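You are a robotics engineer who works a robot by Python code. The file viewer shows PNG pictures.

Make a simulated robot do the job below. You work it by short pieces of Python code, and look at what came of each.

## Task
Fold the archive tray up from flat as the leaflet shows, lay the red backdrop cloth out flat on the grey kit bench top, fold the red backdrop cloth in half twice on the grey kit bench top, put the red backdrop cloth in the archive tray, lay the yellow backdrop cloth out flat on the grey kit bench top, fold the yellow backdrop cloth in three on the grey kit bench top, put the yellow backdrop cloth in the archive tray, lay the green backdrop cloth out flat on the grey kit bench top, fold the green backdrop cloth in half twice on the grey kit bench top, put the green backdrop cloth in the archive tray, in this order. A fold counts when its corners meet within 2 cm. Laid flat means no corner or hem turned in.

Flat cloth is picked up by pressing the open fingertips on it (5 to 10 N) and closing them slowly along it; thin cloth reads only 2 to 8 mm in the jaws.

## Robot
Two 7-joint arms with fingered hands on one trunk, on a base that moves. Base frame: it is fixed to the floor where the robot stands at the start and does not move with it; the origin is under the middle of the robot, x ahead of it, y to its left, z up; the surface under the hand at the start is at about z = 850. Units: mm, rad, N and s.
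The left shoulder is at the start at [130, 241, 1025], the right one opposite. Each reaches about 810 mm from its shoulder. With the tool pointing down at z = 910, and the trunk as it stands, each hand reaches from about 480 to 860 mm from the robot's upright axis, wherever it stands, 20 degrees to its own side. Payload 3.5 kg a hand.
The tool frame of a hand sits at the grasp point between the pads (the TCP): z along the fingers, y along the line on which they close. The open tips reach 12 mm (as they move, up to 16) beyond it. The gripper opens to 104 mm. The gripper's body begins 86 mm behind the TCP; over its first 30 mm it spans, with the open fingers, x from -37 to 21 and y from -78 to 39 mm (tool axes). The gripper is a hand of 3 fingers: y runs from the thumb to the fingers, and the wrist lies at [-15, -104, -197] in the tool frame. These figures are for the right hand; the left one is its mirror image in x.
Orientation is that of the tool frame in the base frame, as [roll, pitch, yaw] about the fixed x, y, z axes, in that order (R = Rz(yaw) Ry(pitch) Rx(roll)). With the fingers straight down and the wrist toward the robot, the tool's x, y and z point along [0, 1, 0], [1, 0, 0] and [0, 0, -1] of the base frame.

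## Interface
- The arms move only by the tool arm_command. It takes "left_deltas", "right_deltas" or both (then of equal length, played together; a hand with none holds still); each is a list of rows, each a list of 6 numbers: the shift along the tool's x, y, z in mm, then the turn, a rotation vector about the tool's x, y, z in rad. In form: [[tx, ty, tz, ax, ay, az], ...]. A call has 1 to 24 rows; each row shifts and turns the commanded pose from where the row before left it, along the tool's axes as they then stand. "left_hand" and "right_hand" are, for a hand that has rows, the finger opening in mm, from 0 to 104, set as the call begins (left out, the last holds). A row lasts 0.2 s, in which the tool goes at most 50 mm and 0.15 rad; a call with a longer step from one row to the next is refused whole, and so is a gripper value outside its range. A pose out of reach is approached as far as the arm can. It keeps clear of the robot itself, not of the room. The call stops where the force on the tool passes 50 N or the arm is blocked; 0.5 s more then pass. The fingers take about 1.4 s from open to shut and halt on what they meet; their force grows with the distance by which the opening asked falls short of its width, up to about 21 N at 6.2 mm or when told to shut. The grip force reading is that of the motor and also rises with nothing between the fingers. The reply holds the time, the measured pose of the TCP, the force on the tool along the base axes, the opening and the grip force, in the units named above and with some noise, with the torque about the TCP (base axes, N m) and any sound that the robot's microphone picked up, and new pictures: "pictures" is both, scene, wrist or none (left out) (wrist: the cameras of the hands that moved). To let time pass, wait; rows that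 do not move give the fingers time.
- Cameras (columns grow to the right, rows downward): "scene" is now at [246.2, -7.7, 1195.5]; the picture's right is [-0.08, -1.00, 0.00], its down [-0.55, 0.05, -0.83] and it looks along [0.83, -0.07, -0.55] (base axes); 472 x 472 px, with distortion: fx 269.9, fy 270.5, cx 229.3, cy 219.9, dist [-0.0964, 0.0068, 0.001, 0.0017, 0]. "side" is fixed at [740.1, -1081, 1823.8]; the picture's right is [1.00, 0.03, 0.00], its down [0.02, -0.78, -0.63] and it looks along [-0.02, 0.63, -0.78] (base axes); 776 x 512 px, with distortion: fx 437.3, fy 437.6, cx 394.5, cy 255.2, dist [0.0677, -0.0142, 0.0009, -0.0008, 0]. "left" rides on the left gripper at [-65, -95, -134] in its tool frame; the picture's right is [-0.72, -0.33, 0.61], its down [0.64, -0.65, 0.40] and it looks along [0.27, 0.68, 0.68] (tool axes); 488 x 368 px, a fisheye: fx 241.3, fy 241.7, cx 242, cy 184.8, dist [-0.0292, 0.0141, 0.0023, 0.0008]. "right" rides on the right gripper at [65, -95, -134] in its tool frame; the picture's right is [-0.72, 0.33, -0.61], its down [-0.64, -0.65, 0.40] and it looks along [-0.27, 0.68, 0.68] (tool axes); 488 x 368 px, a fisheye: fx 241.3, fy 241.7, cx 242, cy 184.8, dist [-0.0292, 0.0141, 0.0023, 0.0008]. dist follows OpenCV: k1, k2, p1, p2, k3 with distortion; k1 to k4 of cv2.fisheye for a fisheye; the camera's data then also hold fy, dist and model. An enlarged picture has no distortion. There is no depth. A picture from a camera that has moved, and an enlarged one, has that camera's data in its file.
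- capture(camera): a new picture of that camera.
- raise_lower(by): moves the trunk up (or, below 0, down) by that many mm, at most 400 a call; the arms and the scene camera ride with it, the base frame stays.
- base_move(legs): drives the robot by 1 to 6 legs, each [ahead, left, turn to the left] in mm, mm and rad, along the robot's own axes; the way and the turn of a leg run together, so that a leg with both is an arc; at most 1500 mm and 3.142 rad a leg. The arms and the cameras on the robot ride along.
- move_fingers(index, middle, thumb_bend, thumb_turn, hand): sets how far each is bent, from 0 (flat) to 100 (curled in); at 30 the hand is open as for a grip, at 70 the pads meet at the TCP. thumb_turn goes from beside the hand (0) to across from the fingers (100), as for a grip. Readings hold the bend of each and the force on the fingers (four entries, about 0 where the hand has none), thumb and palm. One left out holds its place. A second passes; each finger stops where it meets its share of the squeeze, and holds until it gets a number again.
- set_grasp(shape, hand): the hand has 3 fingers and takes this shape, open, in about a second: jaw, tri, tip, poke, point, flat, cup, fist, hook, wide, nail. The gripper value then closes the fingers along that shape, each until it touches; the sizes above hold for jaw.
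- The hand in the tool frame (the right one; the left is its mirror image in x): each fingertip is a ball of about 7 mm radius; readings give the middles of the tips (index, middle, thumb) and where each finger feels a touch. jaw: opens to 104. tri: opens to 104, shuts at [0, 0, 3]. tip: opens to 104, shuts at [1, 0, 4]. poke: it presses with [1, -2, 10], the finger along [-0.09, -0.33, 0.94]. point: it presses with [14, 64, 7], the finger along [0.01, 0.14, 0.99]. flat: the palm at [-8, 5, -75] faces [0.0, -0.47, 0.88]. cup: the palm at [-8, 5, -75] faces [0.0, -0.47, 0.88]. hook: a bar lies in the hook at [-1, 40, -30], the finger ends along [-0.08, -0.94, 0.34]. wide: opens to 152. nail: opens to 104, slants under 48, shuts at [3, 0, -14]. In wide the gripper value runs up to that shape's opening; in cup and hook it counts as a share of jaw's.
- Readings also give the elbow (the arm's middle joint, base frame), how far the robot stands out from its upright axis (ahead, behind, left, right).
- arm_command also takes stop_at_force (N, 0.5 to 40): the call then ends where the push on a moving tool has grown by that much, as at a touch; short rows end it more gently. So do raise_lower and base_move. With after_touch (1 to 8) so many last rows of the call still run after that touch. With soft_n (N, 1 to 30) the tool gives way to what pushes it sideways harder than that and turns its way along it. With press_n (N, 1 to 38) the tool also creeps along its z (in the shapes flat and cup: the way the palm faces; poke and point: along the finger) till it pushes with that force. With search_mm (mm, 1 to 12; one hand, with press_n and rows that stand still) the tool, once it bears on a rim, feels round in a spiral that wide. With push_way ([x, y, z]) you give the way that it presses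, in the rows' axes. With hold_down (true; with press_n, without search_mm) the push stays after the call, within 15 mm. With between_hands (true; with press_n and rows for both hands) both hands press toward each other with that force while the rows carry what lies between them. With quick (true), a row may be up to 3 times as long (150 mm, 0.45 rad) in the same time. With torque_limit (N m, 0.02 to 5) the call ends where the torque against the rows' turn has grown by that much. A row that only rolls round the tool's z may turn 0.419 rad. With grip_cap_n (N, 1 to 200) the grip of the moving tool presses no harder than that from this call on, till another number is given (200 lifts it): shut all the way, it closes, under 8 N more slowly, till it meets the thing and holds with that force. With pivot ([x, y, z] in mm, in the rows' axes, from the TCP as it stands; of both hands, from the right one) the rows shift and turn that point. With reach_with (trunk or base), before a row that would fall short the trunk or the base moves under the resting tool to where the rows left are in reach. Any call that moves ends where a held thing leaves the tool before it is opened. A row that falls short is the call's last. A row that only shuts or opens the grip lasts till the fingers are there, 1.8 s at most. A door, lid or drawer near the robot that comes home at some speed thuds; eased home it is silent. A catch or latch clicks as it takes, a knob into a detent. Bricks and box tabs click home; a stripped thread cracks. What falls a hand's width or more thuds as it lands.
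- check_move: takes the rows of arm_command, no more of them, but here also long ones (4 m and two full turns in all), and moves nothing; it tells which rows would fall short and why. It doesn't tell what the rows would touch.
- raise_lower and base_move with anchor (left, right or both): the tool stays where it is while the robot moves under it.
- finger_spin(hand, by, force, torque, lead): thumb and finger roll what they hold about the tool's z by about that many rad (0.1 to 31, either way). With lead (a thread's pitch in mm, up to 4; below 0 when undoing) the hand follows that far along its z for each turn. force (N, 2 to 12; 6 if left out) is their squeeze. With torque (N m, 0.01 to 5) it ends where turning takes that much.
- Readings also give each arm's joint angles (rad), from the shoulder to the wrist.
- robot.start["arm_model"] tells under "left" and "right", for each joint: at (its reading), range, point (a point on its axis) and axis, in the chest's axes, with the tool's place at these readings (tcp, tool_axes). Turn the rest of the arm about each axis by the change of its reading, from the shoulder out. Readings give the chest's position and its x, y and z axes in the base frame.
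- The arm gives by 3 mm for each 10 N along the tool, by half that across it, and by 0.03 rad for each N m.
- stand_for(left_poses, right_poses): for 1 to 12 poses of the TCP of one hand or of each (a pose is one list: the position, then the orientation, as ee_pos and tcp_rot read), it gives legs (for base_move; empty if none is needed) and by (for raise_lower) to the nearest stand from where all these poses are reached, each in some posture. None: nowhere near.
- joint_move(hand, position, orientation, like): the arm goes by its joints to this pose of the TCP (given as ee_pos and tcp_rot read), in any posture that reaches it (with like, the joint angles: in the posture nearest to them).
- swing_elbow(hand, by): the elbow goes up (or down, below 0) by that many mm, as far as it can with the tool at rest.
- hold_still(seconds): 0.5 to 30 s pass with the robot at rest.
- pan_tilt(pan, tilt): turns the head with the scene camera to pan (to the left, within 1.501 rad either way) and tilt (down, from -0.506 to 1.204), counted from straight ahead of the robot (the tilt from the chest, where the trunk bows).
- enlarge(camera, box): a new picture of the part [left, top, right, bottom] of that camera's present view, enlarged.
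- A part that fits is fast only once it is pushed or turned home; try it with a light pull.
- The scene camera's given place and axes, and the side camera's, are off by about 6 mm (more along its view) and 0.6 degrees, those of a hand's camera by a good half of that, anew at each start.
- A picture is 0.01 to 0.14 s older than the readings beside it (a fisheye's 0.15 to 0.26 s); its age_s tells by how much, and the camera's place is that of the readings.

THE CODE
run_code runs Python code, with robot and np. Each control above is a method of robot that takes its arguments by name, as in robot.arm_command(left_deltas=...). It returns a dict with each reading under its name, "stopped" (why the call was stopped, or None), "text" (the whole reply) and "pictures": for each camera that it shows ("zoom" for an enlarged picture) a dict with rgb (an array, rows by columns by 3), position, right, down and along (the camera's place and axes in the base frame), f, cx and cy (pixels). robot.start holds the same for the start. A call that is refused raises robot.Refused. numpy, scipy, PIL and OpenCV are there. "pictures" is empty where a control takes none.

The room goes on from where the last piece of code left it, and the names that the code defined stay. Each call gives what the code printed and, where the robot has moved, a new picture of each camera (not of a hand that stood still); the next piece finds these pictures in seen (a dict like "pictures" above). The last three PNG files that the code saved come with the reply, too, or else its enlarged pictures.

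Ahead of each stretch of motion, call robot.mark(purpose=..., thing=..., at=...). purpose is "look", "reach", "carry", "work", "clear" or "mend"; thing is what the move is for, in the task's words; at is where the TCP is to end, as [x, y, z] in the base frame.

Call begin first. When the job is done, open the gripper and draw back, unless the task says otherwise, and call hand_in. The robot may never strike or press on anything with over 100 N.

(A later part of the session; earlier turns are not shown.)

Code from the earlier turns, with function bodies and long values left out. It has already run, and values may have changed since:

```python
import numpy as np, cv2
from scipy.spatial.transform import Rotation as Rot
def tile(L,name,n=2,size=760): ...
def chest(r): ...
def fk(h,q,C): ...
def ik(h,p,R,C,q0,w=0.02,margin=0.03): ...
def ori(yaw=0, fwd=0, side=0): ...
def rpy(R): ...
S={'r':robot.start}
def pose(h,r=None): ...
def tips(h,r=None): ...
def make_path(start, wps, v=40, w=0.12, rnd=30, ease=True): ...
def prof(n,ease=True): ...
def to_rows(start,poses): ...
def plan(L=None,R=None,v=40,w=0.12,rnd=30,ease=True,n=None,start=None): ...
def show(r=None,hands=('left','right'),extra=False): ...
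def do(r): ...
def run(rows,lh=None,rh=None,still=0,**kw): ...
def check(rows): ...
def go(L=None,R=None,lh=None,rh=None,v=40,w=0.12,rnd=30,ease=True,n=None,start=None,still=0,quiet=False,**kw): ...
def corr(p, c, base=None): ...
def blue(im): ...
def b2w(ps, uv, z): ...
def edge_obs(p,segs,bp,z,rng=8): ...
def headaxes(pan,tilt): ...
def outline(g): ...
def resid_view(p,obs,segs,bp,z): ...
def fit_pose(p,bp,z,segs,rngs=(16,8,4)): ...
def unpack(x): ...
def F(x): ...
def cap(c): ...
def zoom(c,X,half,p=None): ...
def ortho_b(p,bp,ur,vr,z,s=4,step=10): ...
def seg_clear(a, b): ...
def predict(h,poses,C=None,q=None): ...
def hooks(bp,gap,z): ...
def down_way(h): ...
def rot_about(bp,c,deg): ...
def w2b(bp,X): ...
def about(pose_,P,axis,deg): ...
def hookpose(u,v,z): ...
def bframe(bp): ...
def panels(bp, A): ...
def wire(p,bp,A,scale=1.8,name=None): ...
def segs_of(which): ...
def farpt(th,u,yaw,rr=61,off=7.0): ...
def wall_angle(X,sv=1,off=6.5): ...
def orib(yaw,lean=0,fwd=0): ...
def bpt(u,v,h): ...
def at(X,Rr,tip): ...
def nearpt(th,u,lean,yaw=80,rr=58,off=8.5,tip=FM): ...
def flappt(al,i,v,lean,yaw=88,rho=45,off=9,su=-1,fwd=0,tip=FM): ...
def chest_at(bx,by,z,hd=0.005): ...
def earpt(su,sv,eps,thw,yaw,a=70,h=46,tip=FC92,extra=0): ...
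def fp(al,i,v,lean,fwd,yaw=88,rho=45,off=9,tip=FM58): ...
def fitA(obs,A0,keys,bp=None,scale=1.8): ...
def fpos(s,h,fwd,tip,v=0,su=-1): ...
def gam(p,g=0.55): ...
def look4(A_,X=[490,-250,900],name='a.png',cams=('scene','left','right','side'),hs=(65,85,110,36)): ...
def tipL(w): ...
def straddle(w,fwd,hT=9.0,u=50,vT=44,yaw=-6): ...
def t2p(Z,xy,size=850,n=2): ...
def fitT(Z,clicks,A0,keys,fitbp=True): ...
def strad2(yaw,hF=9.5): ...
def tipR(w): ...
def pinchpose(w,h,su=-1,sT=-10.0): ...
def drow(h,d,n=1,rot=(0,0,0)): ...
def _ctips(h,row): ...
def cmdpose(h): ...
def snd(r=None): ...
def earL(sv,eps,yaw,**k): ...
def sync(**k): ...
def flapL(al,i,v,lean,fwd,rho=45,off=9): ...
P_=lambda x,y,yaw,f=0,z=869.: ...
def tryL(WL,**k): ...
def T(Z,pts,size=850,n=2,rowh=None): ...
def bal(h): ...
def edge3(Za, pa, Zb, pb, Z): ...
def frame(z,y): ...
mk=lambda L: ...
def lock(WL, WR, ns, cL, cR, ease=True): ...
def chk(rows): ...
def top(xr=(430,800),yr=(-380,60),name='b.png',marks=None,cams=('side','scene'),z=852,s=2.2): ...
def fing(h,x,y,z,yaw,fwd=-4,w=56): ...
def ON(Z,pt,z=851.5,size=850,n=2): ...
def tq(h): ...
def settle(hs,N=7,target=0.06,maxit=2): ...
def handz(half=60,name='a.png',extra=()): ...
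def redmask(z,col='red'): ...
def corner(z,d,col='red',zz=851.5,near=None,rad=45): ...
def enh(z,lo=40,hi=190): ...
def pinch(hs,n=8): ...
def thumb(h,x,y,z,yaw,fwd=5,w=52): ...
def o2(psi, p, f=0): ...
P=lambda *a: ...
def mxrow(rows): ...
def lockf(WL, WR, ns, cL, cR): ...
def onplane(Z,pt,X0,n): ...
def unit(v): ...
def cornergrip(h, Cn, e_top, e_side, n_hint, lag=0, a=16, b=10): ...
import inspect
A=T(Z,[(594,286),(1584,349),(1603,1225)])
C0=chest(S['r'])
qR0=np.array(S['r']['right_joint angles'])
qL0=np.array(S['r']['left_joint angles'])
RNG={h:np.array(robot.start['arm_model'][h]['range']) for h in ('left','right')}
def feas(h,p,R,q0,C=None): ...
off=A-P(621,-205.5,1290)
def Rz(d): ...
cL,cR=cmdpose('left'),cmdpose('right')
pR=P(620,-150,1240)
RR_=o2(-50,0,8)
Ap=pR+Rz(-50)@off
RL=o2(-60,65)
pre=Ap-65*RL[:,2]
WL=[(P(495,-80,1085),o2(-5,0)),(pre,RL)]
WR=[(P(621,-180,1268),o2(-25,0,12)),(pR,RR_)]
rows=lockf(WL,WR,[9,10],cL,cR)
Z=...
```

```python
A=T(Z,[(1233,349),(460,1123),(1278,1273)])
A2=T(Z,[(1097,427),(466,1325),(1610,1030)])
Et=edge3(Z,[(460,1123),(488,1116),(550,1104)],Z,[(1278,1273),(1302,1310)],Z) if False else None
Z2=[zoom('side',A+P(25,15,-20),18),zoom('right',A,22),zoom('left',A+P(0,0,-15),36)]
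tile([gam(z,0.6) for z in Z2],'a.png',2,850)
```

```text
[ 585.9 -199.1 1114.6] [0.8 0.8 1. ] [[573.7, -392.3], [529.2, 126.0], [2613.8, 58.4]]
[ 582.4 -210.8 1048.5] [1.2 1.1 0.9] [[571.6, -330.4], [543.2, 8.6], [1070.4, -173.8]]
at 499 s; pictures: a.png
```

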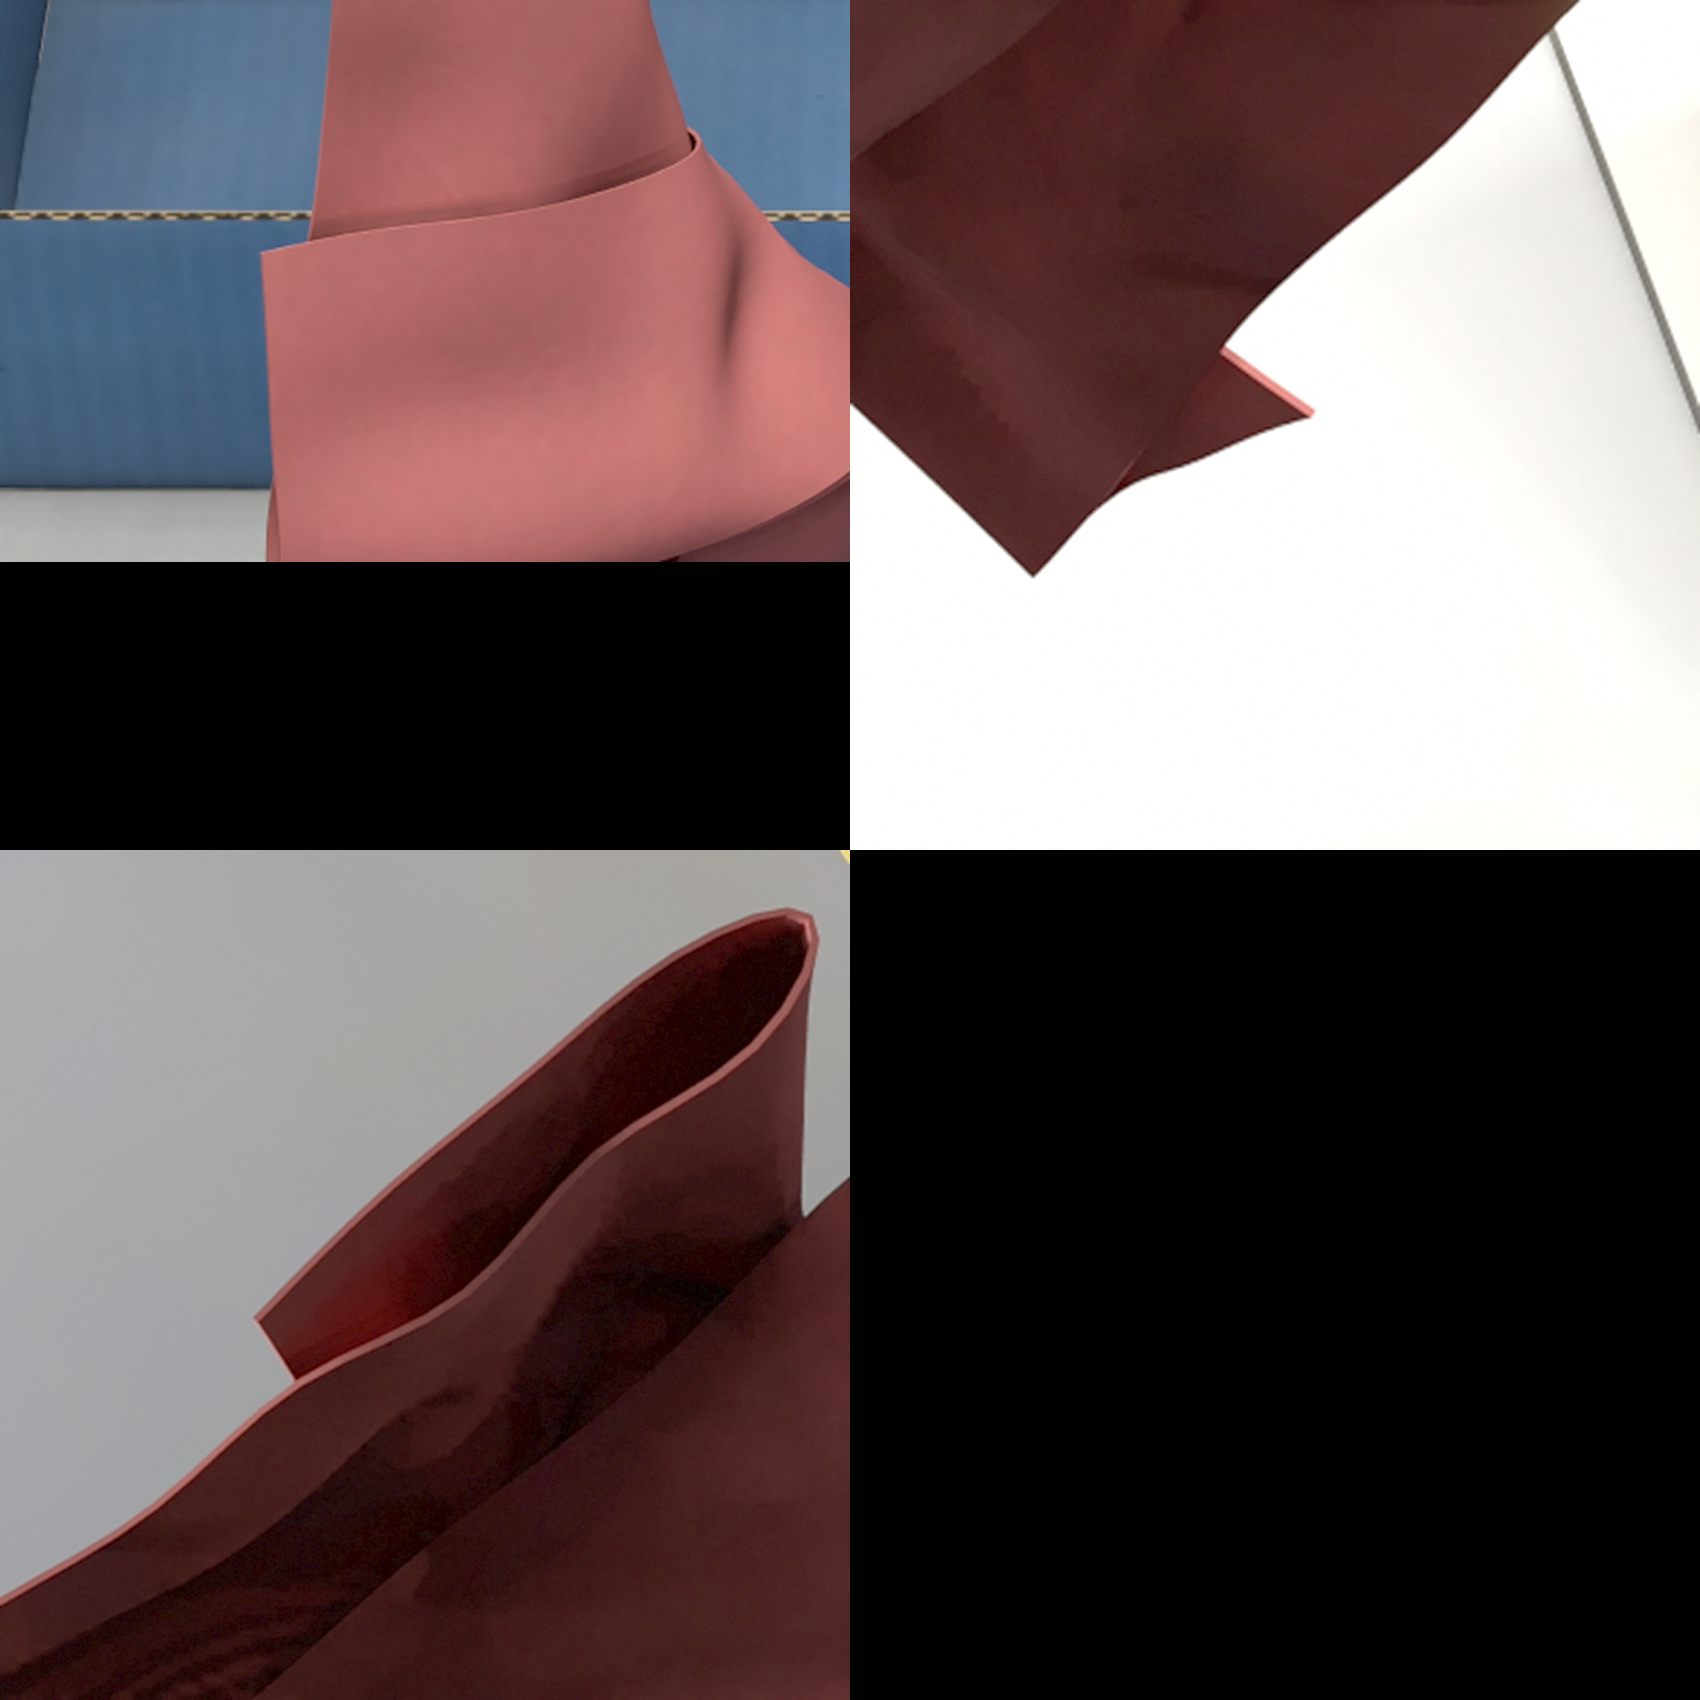

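```python
print('A',T(Z2,[(261,253),(1313,412),(257,1319)]))
print('main edge (side vs left)')
E1=edge3(Z2,[(333,10),(325,100),(318,170),(311,237)],Z2,[(0,1600),(150,1508),(296,1381),(430,1314),(520,1232),(600,1155),(720,1075)],Z2)
print('main edge (right vs left)')
E2=edge3(Z2,[(1440,150),(1300,262),(1224,346),(1170,418),(1115,490)],Z2,[(0,1600),(150,1508),(296,1381),(430,1314),(520,1232),(600,1155),(720,1075),(800,980)],Z2)
print('flap top edge (right vs side)')
E3=edge3(Z2,[(1224,350),(1270,382)],Z2,[(261,253),(311,240),(420,222),(540,203)],Z2)
print('flap side edge')
E4=edge3(Z2,[(1260,436),(1190,463),(1130,483)],Z2,[(257,1319),(380,1200),(520,1085),(640,980),(790,910)],Z2)
```

```text
[ 585.9 -199.2 1114.6] [0.7 0.9 1.1] [[529.0, 126.0], [574.0, -392.9], [2610.0, 58.0]]
A [ 585.9 -199.2 1114.6]
main edge (side vs left)
[ 599.3 -182.6 1148.6] 0.3
[ 596.9 -184.8 1133.4] 0.2
[ 595.  -187.8 1121.8] 0.2
[ 593.1 -190.4 1109.8] 0.2
main edge (right vs left)
[ 599.8 -186.6 1151.6] 5.1
[ 597.3 -183.8 1142.2] 0.1
[ 594.  -187.1 1124.6] 0.0
[ 590.4 -191.1 1108. ] 0.1
[ 586.6 -193.7 1092.7] 0.0
flap top edge (right vs side)
[ 593.4 -195.1 1113.1] 0.1
[ 589.5 -197.8 1113.9] 0.0
flap side edge
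[ 585.5 -201.5 1104.5] 0.1
[ 585.5 -206.2 1086.4] 0.0
[ 585.7 -210.7 1069.2] 0.0
at 499 s; pictures: none, as the robot has not moved
```

```python
cL=cmdpose('left');RL=o2(-60,67);tg=P(587.7,-200.3,1106.5)
rows=lockf([(tg-22*RL[:,2],RL),(tg,RL)],None,[4,3],cL,None)
if chk(rows):
    robot.mark(purpose='reach',thing='red backdrop cloth',at=[float(v) for v in tg])
    run(rows,still=2);show(S['r'],extra=True)
    Z=[zoom('side',tg,18),zoom('right',tg,26),zoom('left',tg,36)]
    tile([gam(z,0.6) for z in Z],'a.png',2,850)
```

```text
7 rows [(np.float64(18.9), np.float64(0.013))] every row is in reach
left fingertips at the last pose, as now bent (base frame): [[599.0, -217.0, 1099.0], [604.0, -213.0, 1115.0], [579.0, -181.0, 1105.0]]
t 500.6 stopped: None base [95.3, -116.8, 0.001]
  left [ 588.5 -199.9 1107.4] z [ 0.8  0.5 -0.4] y [ 0.5 -0.9  0. ] F [0.3, -0.1, 0.2] w 27.2 g 0.1 ff [0.0, 0.0, 0.0, 0.0, 0.1, 0.1]
    q [1.581, -0.068, -1.721, 1.812, 0.225, -1.679, 0.419] elbow [442.4, 74.6, 1233.5] tips [[599.6, -216.5, 1099.7], [606.0, -213.3, 1115.2], [580.1, -179.9, 1106.4]]
  right [ 620.6 -150.9 1240.1] z [ 0.1 -0.1 -1. ] y [ 0.6 -0.8  0.1] F [0.2, 0.2, 0.3] w 0.1 g 21.3 ff [0.1, 0.0, 0.1, 0.1, 0.0, 0.0]
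    q [2.152, -0.049, -1.712, 1.222, 1.374, -1.967, 1.96] elbow [412.3, -315.2, 1401.0] tips [[629.6, -148.6, 1236.6], [617.3, -159.2, 1234.7], [620.1, -150.6, 1238.1]]
   left_mean force : [0.16, 0.2, 0.09]
   right_mean force : [0.02, -0.1, -0.1]
   left joints allow a turn about the tool's z of : [1.571, -1.396]
at 503 s; pictures: scene, left, side, a.png
```

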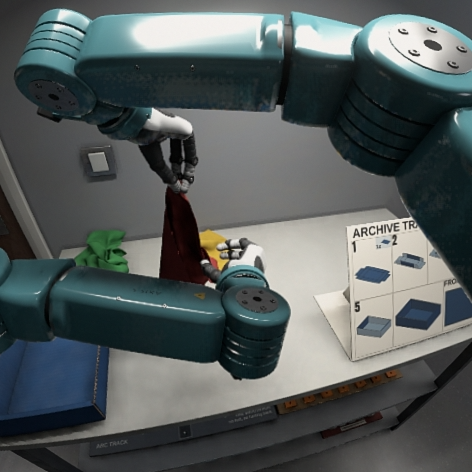

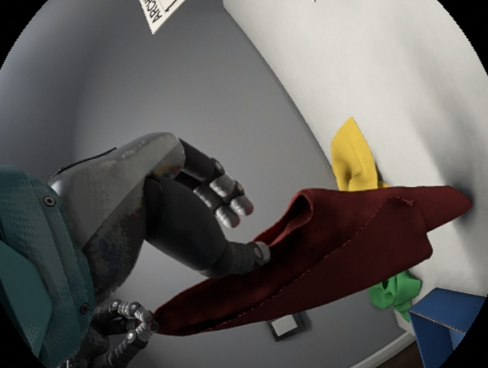

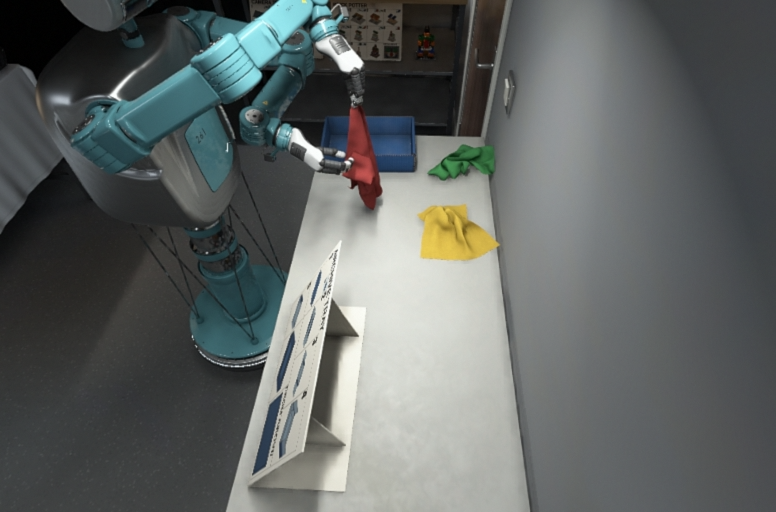

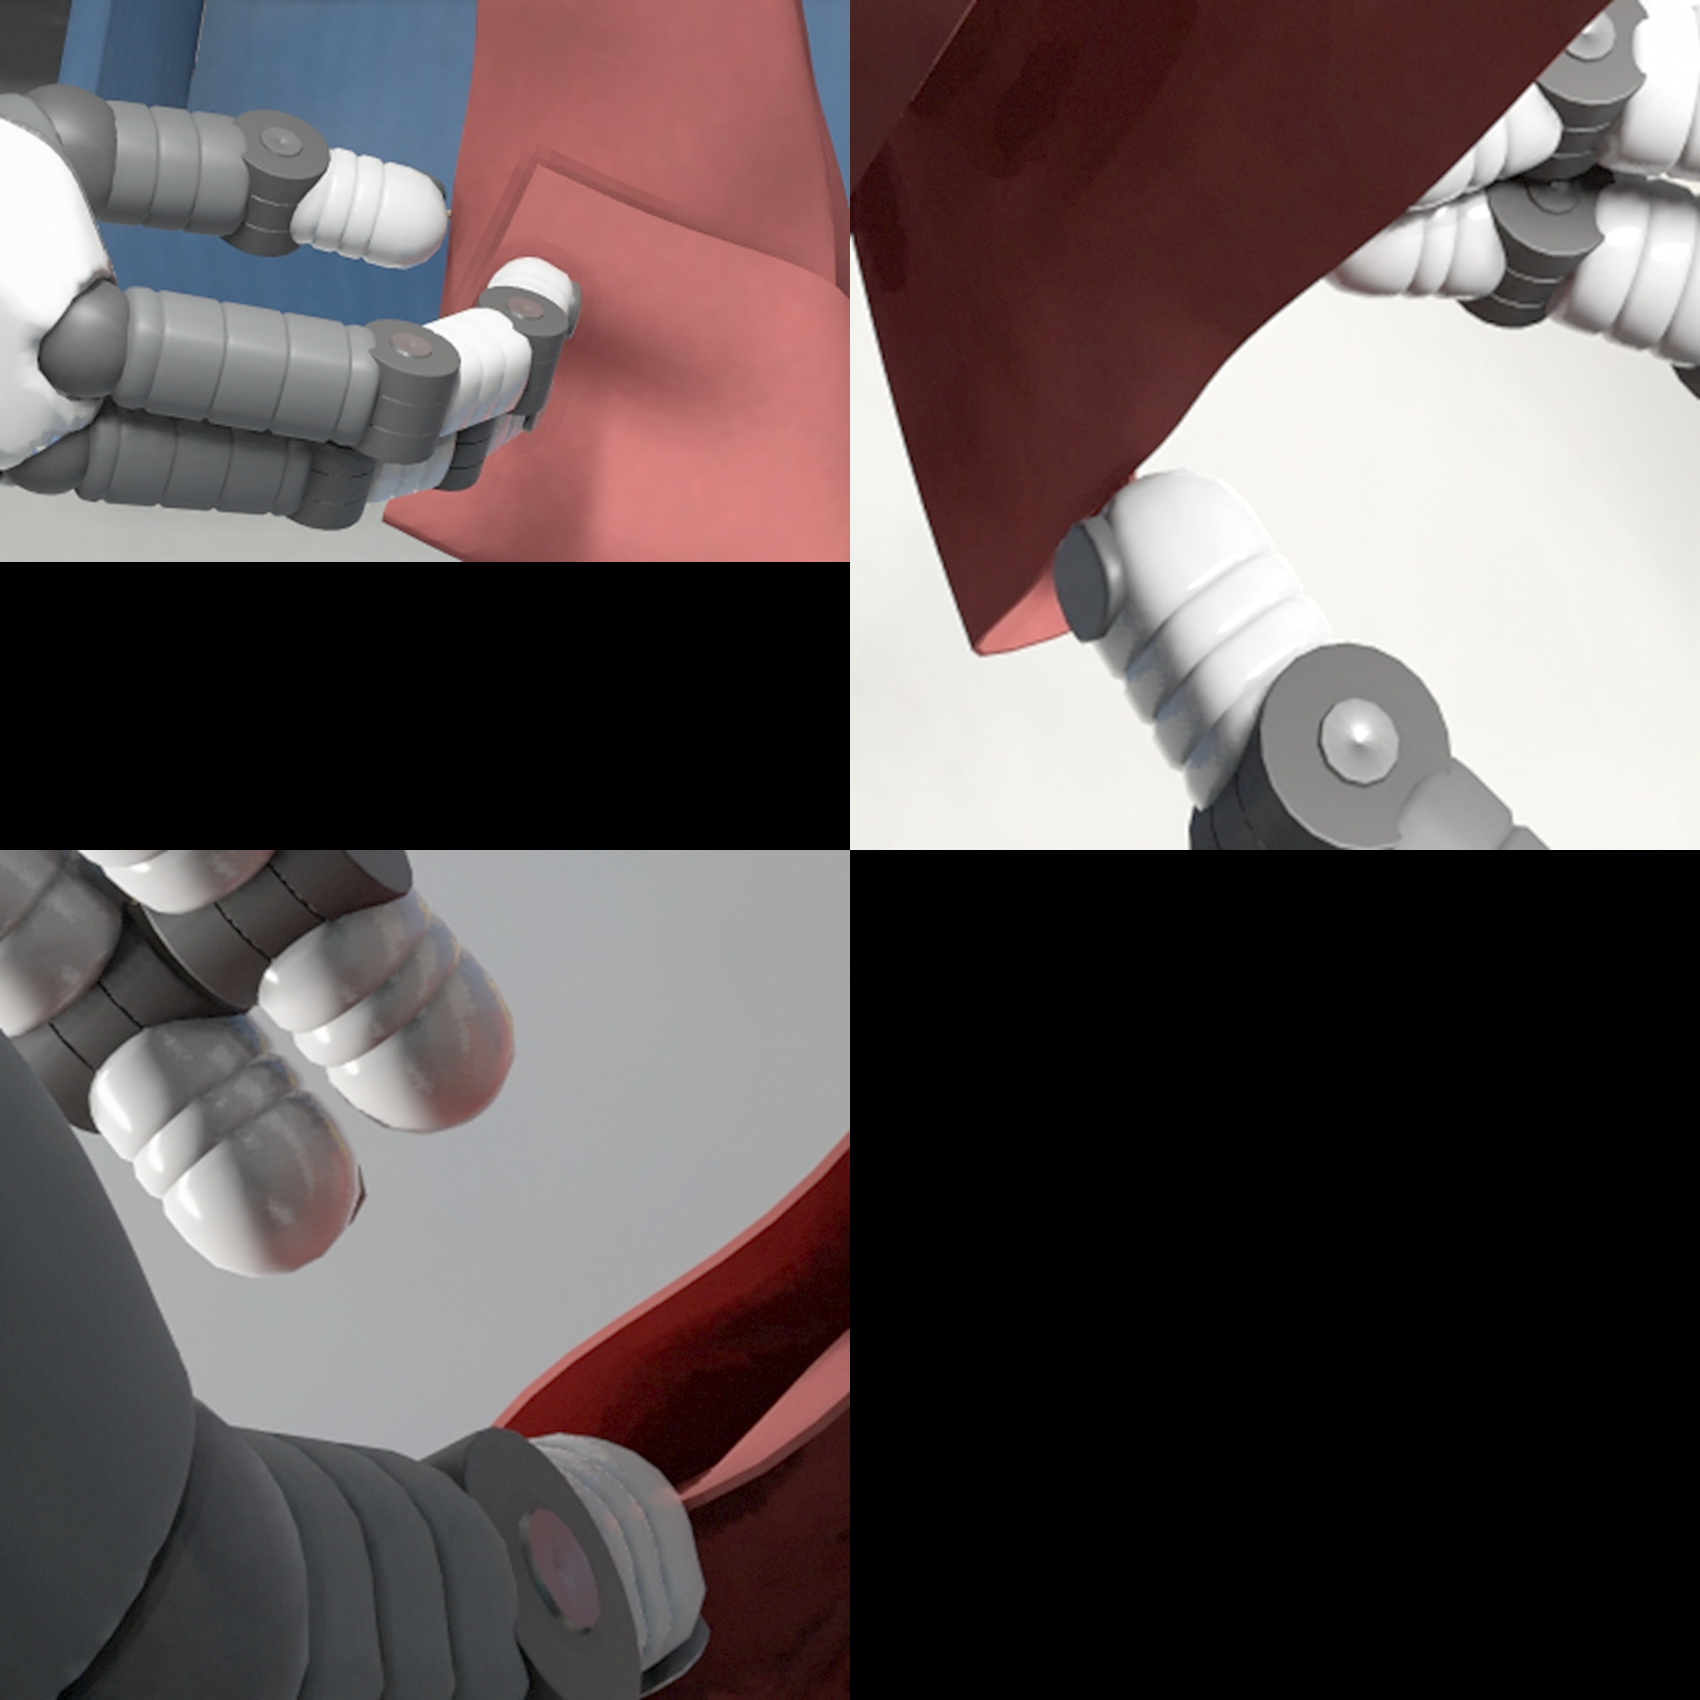

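```python
X=P(620,-160,1060)
Z=[zoom('side',X,62),zoom('right',P(620,-160,1120),85),zoom('left',P(620,-160,1060),150),zoom('scene',X,90)]
tile([gam(z,0.7) for z in Z],'a.png',2,850)
```

```text
at 503 s; pictures: a.png
```

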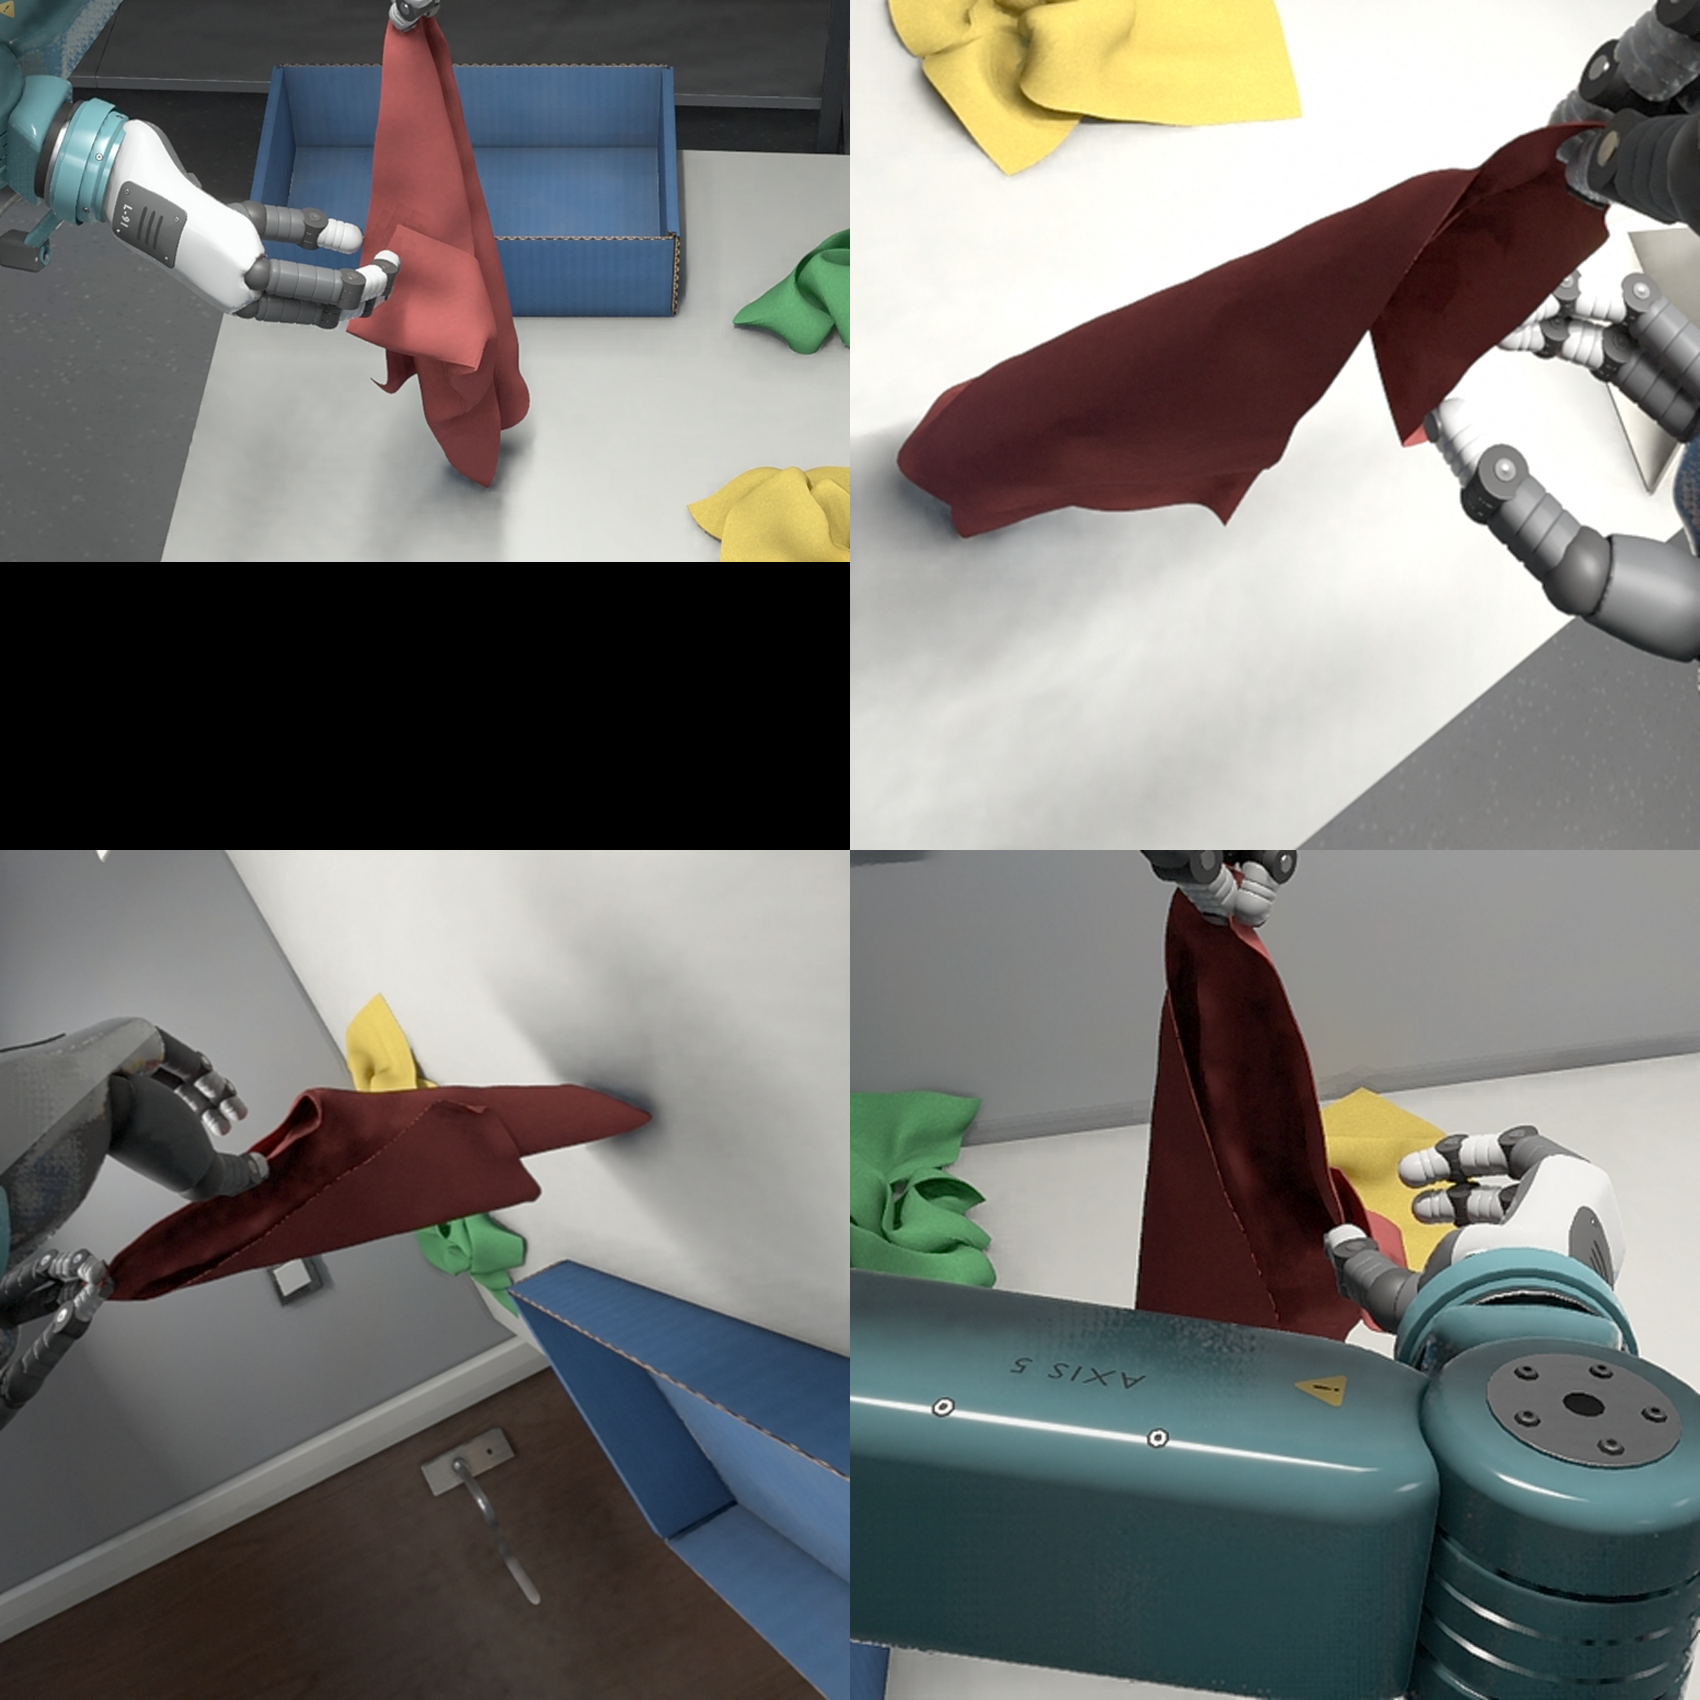

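```python
D=T(Z,[(372,380),(1226,524),(485,1110)])
Cc=T(Z,[(490,486),(966,536),(652,1117)])
Z2=[zoom('side',D,22),zoom('right',D,34),zoom('left',D+P(0,0,10),60)]
tile([gam(z,0.55) for z in Z2],'a.png',2,850)
```

```text
[ 579.4 -154.4  974.7] [0.8 1.9 1.9] [[556.7, -19.6], [573.9, -199.9], [749.8, -116.6]]
[633.3 -97.1 832.1] [13.  13.9  9.4] [[647.4, -123.2], [619.5, -99.1], [621.8, -94.4]]
at 503 s; pictures: a.png
```

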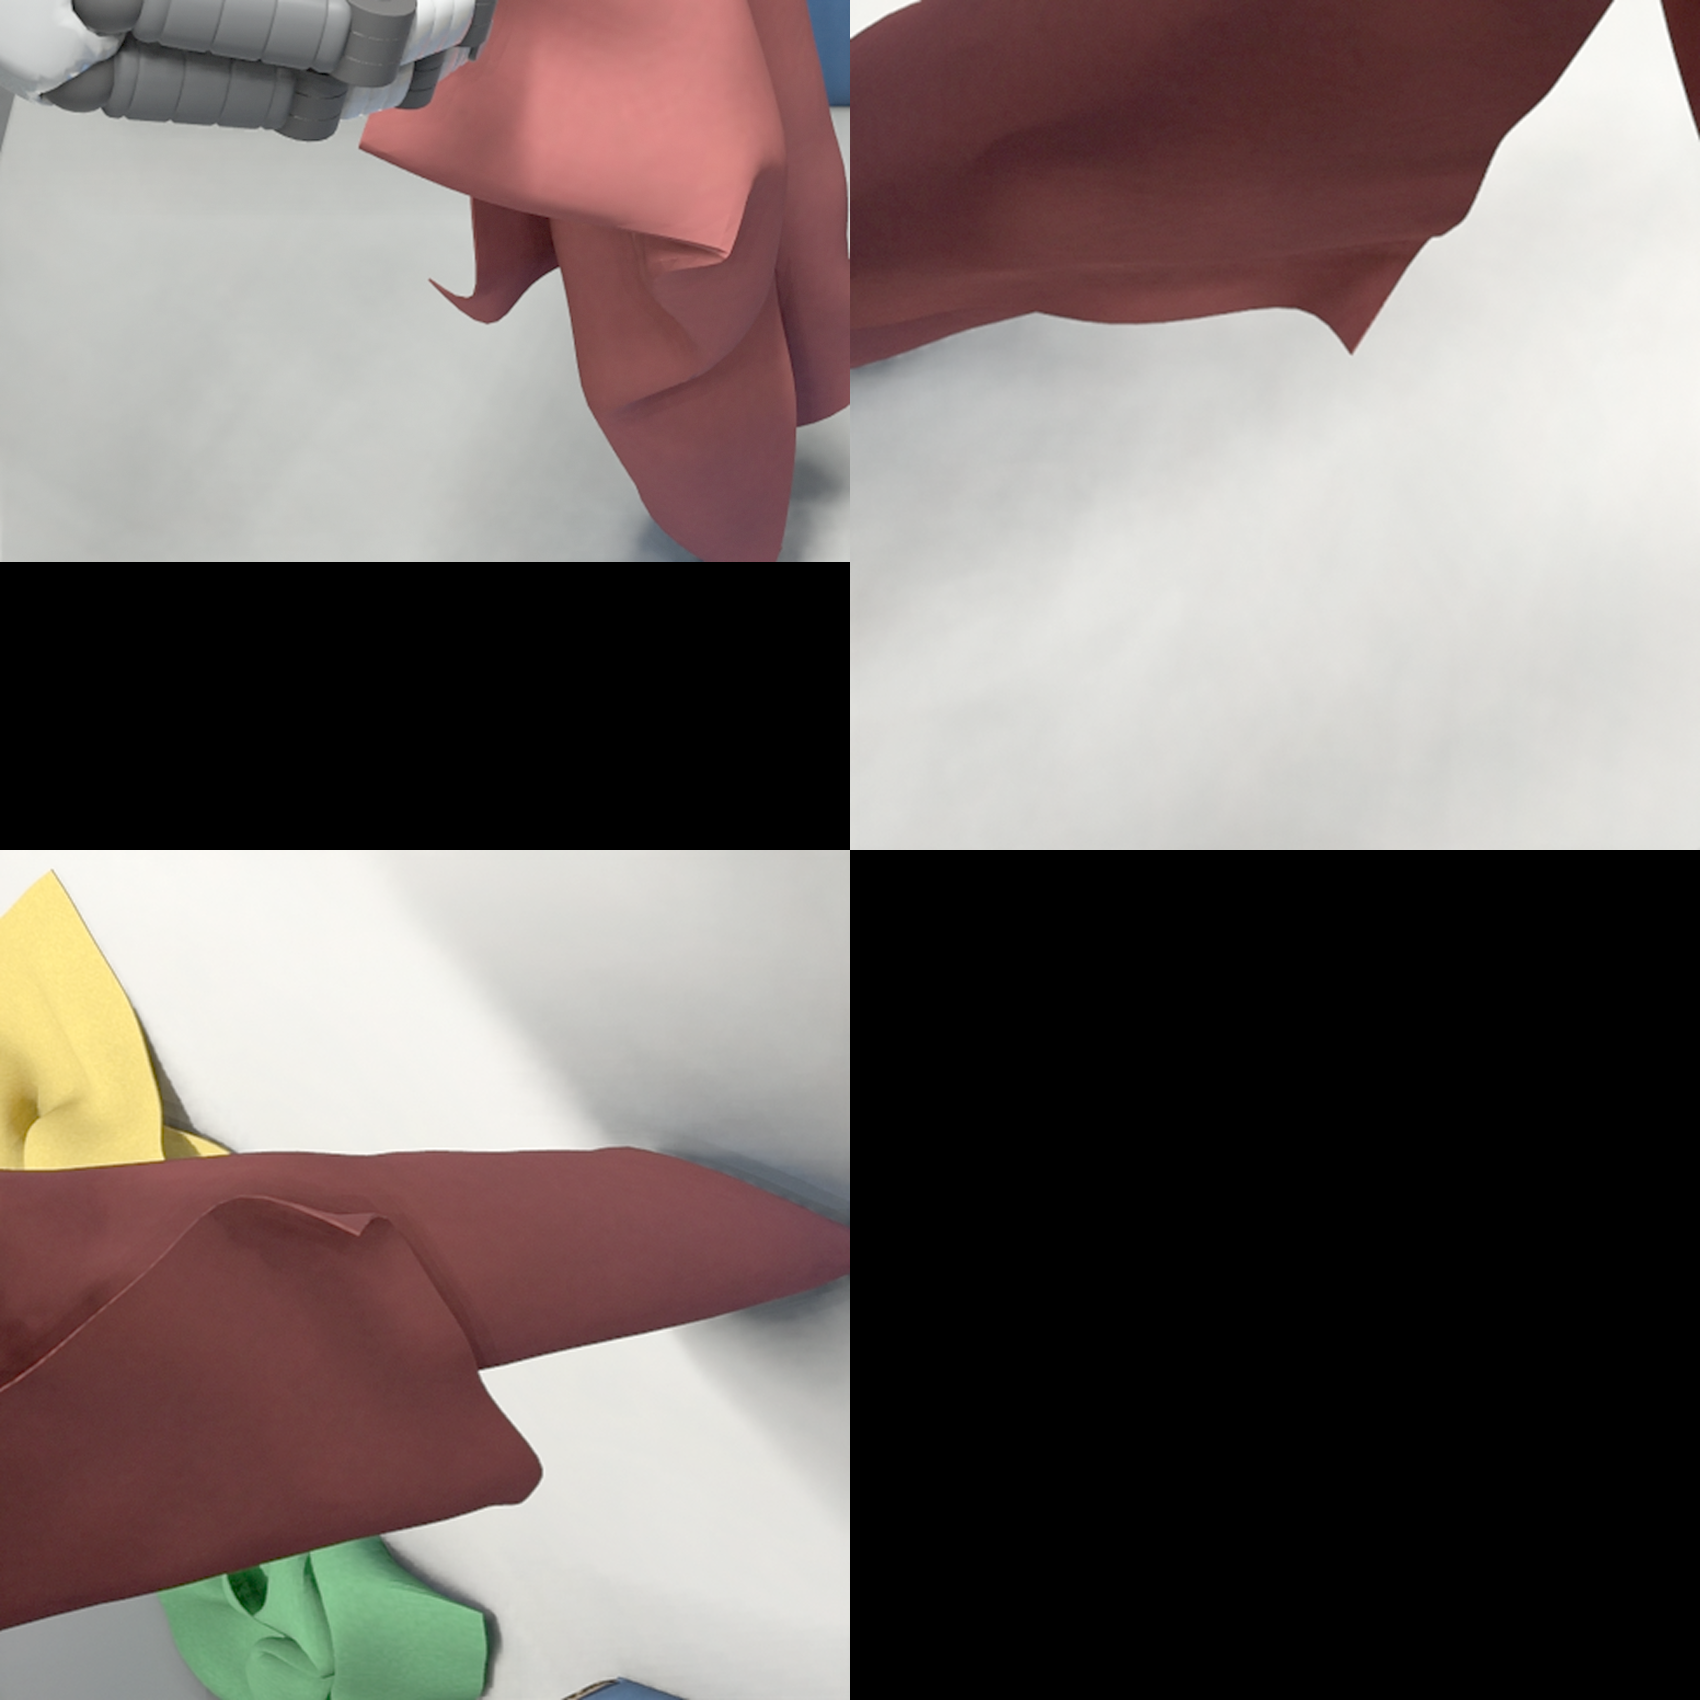

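```python
qR0=np.array(S['r']['right_joint angles']);qL0=np.array(S['r']['left_joint angles']);C0=chest(S['r'])
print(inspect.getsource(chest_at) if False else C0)
def path_feas(h,p0,a0,p1,a1,q0,C=None,n=6):
    q=q0
    for s in np.linspace(1/n,1,n):
        q,ep,er,m,j=feas(h,np.array(p0)*(1-s)+s*np.array(p1),o2(*(np.array(a0)*(1-s)+s*np.array(a1))),q,C)
    return q,ep,er,m,j
for pos in [(600,-200,1230),(620,-230,1230),(580,-260,1230),(600,-200,1180)]:
    for a in [(-85,10,0),(-95,15,-10),(-105,20,-15),(-115,20,-20)]:
        q,ep,er,m,j=path_feas('right',(620,-150,1240),(-50,0,8),pos,a,qR0)
        print(pos,a,round(ep,1),round(er,3),np.round(q,2))
for pos in [(570,-180,965),(590,-210,965),(550,-240,965),(570,-180,915)]:
    for a in [(50,-60,0),(60,-60,0),(60,-75,0),(70,-50,0),(80,-45,0)]:
        q,ep,er,m,j=path_feas('left',(588,-200,1107),(-60,67,0),pos,a,qL0,n=10)
        print(pos,a,round(ep,1),round(er,3),np.round(q,2))
```

```text
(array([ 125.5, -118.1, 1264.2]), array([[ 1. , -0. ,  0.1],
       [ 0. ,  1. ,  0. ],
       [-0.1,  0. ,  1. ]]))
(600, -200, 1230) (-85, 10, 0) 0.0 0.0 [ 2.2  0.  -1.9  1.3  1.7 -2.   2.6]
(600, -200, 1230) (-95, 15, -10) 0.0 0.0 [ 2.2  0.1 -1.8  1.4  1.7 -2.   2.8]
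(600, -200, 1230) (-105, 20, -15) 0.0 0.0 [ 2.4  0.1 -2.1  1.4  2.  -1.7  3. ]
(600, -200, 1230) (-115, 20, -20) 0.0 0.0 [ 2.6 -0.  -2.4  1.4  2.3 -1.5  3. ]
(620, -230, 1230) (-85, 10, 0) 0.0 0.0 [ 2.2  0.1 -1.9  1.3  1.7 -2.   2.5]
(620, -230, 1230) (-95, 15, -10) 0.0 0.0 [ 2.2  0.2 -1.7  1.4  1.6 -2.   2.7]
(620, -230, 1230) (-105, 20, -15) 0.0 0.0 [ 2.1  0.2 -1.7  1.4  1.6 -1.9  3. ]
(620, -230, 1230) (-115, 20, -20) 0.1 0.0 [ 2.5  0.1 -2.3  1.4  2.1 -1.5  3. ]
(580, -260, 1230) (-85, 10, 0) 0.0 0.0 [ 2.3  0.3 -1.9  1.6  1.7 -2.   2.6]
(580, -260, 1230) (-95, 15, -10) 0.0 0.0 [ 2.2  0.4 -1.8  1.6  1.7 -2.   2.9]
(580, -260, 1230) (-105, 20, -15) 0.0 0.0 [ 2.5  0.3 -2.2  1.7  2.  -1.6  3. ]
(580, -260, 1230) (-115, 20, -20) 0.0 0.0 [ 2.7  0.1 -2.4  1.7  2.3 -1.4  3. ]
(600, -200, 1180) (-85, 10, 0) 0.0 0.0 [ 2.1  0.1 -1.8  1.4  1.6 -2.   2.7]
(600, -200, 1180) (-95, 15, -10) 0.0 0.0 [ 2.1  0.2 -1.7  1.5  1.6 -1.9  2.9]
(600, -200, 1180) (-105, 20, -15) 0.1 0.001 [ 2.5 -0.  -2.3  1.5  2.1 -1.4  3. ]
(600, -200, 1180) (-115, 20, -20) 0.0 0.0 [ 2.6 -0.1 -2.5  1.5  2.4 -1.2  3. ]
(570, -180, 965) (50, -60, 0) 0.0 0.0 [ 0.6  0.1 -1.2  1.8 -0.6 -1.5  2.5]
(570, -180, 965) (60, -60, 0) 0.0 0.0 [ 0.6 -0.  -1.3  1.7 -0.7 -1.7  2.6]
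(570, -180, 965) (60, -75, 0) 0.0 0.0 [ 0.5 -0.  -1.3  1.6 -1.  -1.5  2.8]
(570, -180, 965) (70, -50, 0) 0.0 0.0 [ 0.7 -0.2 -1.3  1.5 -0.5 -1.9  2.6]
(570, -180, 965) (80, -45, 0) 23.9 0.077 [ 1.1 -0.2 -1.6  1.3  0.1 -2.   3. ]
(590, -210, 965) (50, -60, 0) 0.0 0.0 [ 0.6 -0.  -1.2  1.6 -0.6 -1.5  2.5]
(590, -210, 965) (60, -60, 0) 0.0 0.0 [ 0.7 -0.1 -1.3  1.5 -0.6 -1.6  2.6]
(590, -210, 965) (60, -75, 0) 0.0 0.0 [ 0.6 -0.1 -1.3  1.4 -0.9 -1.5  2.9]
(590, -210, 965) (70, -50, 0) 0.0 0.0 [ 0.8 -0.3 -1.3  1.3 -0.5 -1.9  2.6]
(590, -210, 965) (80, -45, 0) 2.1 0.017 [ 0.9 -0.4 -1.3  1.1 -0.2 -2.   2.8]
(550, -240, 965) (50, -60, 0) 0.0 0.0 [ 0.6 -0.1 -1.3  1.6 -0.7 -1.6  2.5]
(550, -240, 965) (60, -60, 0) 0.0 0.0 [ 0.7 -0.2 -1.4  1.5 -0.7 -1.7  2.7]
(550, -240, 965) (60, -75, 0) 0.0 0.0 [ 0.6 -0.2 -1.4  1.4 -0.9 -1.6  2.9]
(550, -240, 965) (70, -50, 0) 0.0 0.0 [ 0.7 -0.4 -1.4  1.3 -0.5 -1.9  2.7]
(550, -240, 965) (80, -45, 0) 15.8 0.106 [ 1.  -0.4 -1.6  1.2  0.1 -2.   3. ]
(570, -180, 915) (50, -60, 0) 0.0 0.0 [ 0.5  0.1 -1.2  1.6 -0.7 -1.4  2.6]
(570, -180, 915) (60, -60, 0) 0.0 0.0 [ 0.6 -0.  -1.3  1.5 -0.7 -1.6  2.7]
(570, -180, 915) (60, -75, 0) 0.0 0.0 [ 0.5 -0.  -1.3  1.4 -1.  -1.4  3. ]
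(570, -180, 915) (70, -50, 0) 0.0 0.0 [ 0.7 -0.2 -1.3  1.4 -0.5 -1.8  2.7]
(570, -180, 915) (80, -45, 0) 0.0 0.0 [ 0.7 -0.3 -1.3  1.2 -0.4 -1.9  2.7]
at 503 s; pictures: none, as the robot has not moved
```

```python
pre=P(520,-115,1055)
robot.mark(purpose='reach',thing='red backdrop cloth',at=[float(v) for v in pre])
do(robot.raise_lower(by=50))
cL,cR=cmdpose('left'),cmdpose('right');print(cL[0],cR[0])
WL=[(P(525,-215,1170),o2(-50,50)),(P(490,-130,1115),o2(5,-10)),(pre,o2(52,-60))]
WR=[(P(620,-152,1290),o2(-54,1,7)),(P(617,-170,1288),o2(-68,5,2)),(P(612,-195,1285),o2(-85,10,-3))]
rows=lockf(WL,WR,[5,9,9],cL,cR)
if chk(rows):
    run(rows,still=5);show(S['r'],extra=True)
    X=P(612,-195,1090)
    Z=[zoom('side',X,66),zoom('right',P(612,-195,1150),90),zoom('left',P(612,-195,1060),150),zoom('scene',X,90)]
    tile([gam(z,0.7) for z in Z],'a.png',2,850)
```

```text
[ 587.3 -200.3 1156.6] [ 620.3 -150.4 1290.3]
30 rows [(np.float64(13.5), np.float64(0.143)), (np.float64(2.5), np.float64(0.028))] every row is in reach
left fingertips at the last pose, as now bent (base frame): [[538.0, -103.0, 1057.0], [531.0, -98.0, 1043.0], [510.0, -133.0, 1053.0]]
right fingertips at the last pose, as now bent (base frame): [[621.0, -197.0, 1282.0], [606.0, -199.0, 1278.0], [612.0, -193.0, 1283.0]]
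t 513.6 stopped: None base [95.3, -116.8, 0.001]
  left [ 519.5 -114.7 1054.2] z [ 0.7 -0.5 -0.5] y [0.6 0.8 0. ] F [1.0, -0.3, -0.7] w 27.2 g 0.1 ff [0.0, 0.0, 0.0, 0.1, 0.1, 0.0]
    q [0.857, 0.312, -1.559, 2.157, -0.374, -1.866, 2.714] elbow [347.6, 190.6, 1102.3] tips [[537.3, -103.4, 1057.8], [531.2, -98.0, 1042.9], [508.1, -133.1, 1052.6]]
  right [ 610.6 -195.4 1284.9] z [ 0.2  0.1 -1. ] y [ 0.1 -1.  -0.1] F [-0.4, 0.0, -1.0] w 0.1 g 20.9 ff [0.0, 0.0, 0.1, 0.0, 0.0, 0.0]
    q [2.257, -0.002, -1.979, 1.164, 1.805, -1.881, 2.484] elbow [386.2, -330.8, 1480.3] tips [[619.8, -197.9, 1282.3], [604.2, -199.1, 1277.5], [610.7, -194.5, 1283.0]]
   left_mean force : [-0.02, 0.02, 0.16]
   right_mean force : [0.18, -0.17, -0.69]
   left joints allow a turn about the tool's z of : [3.84, -1.047]
   right joints allow a turn about the tool's z of : [0.524, -4.014]
at 514 s; pictures: scene, right, left, side, a.png
```

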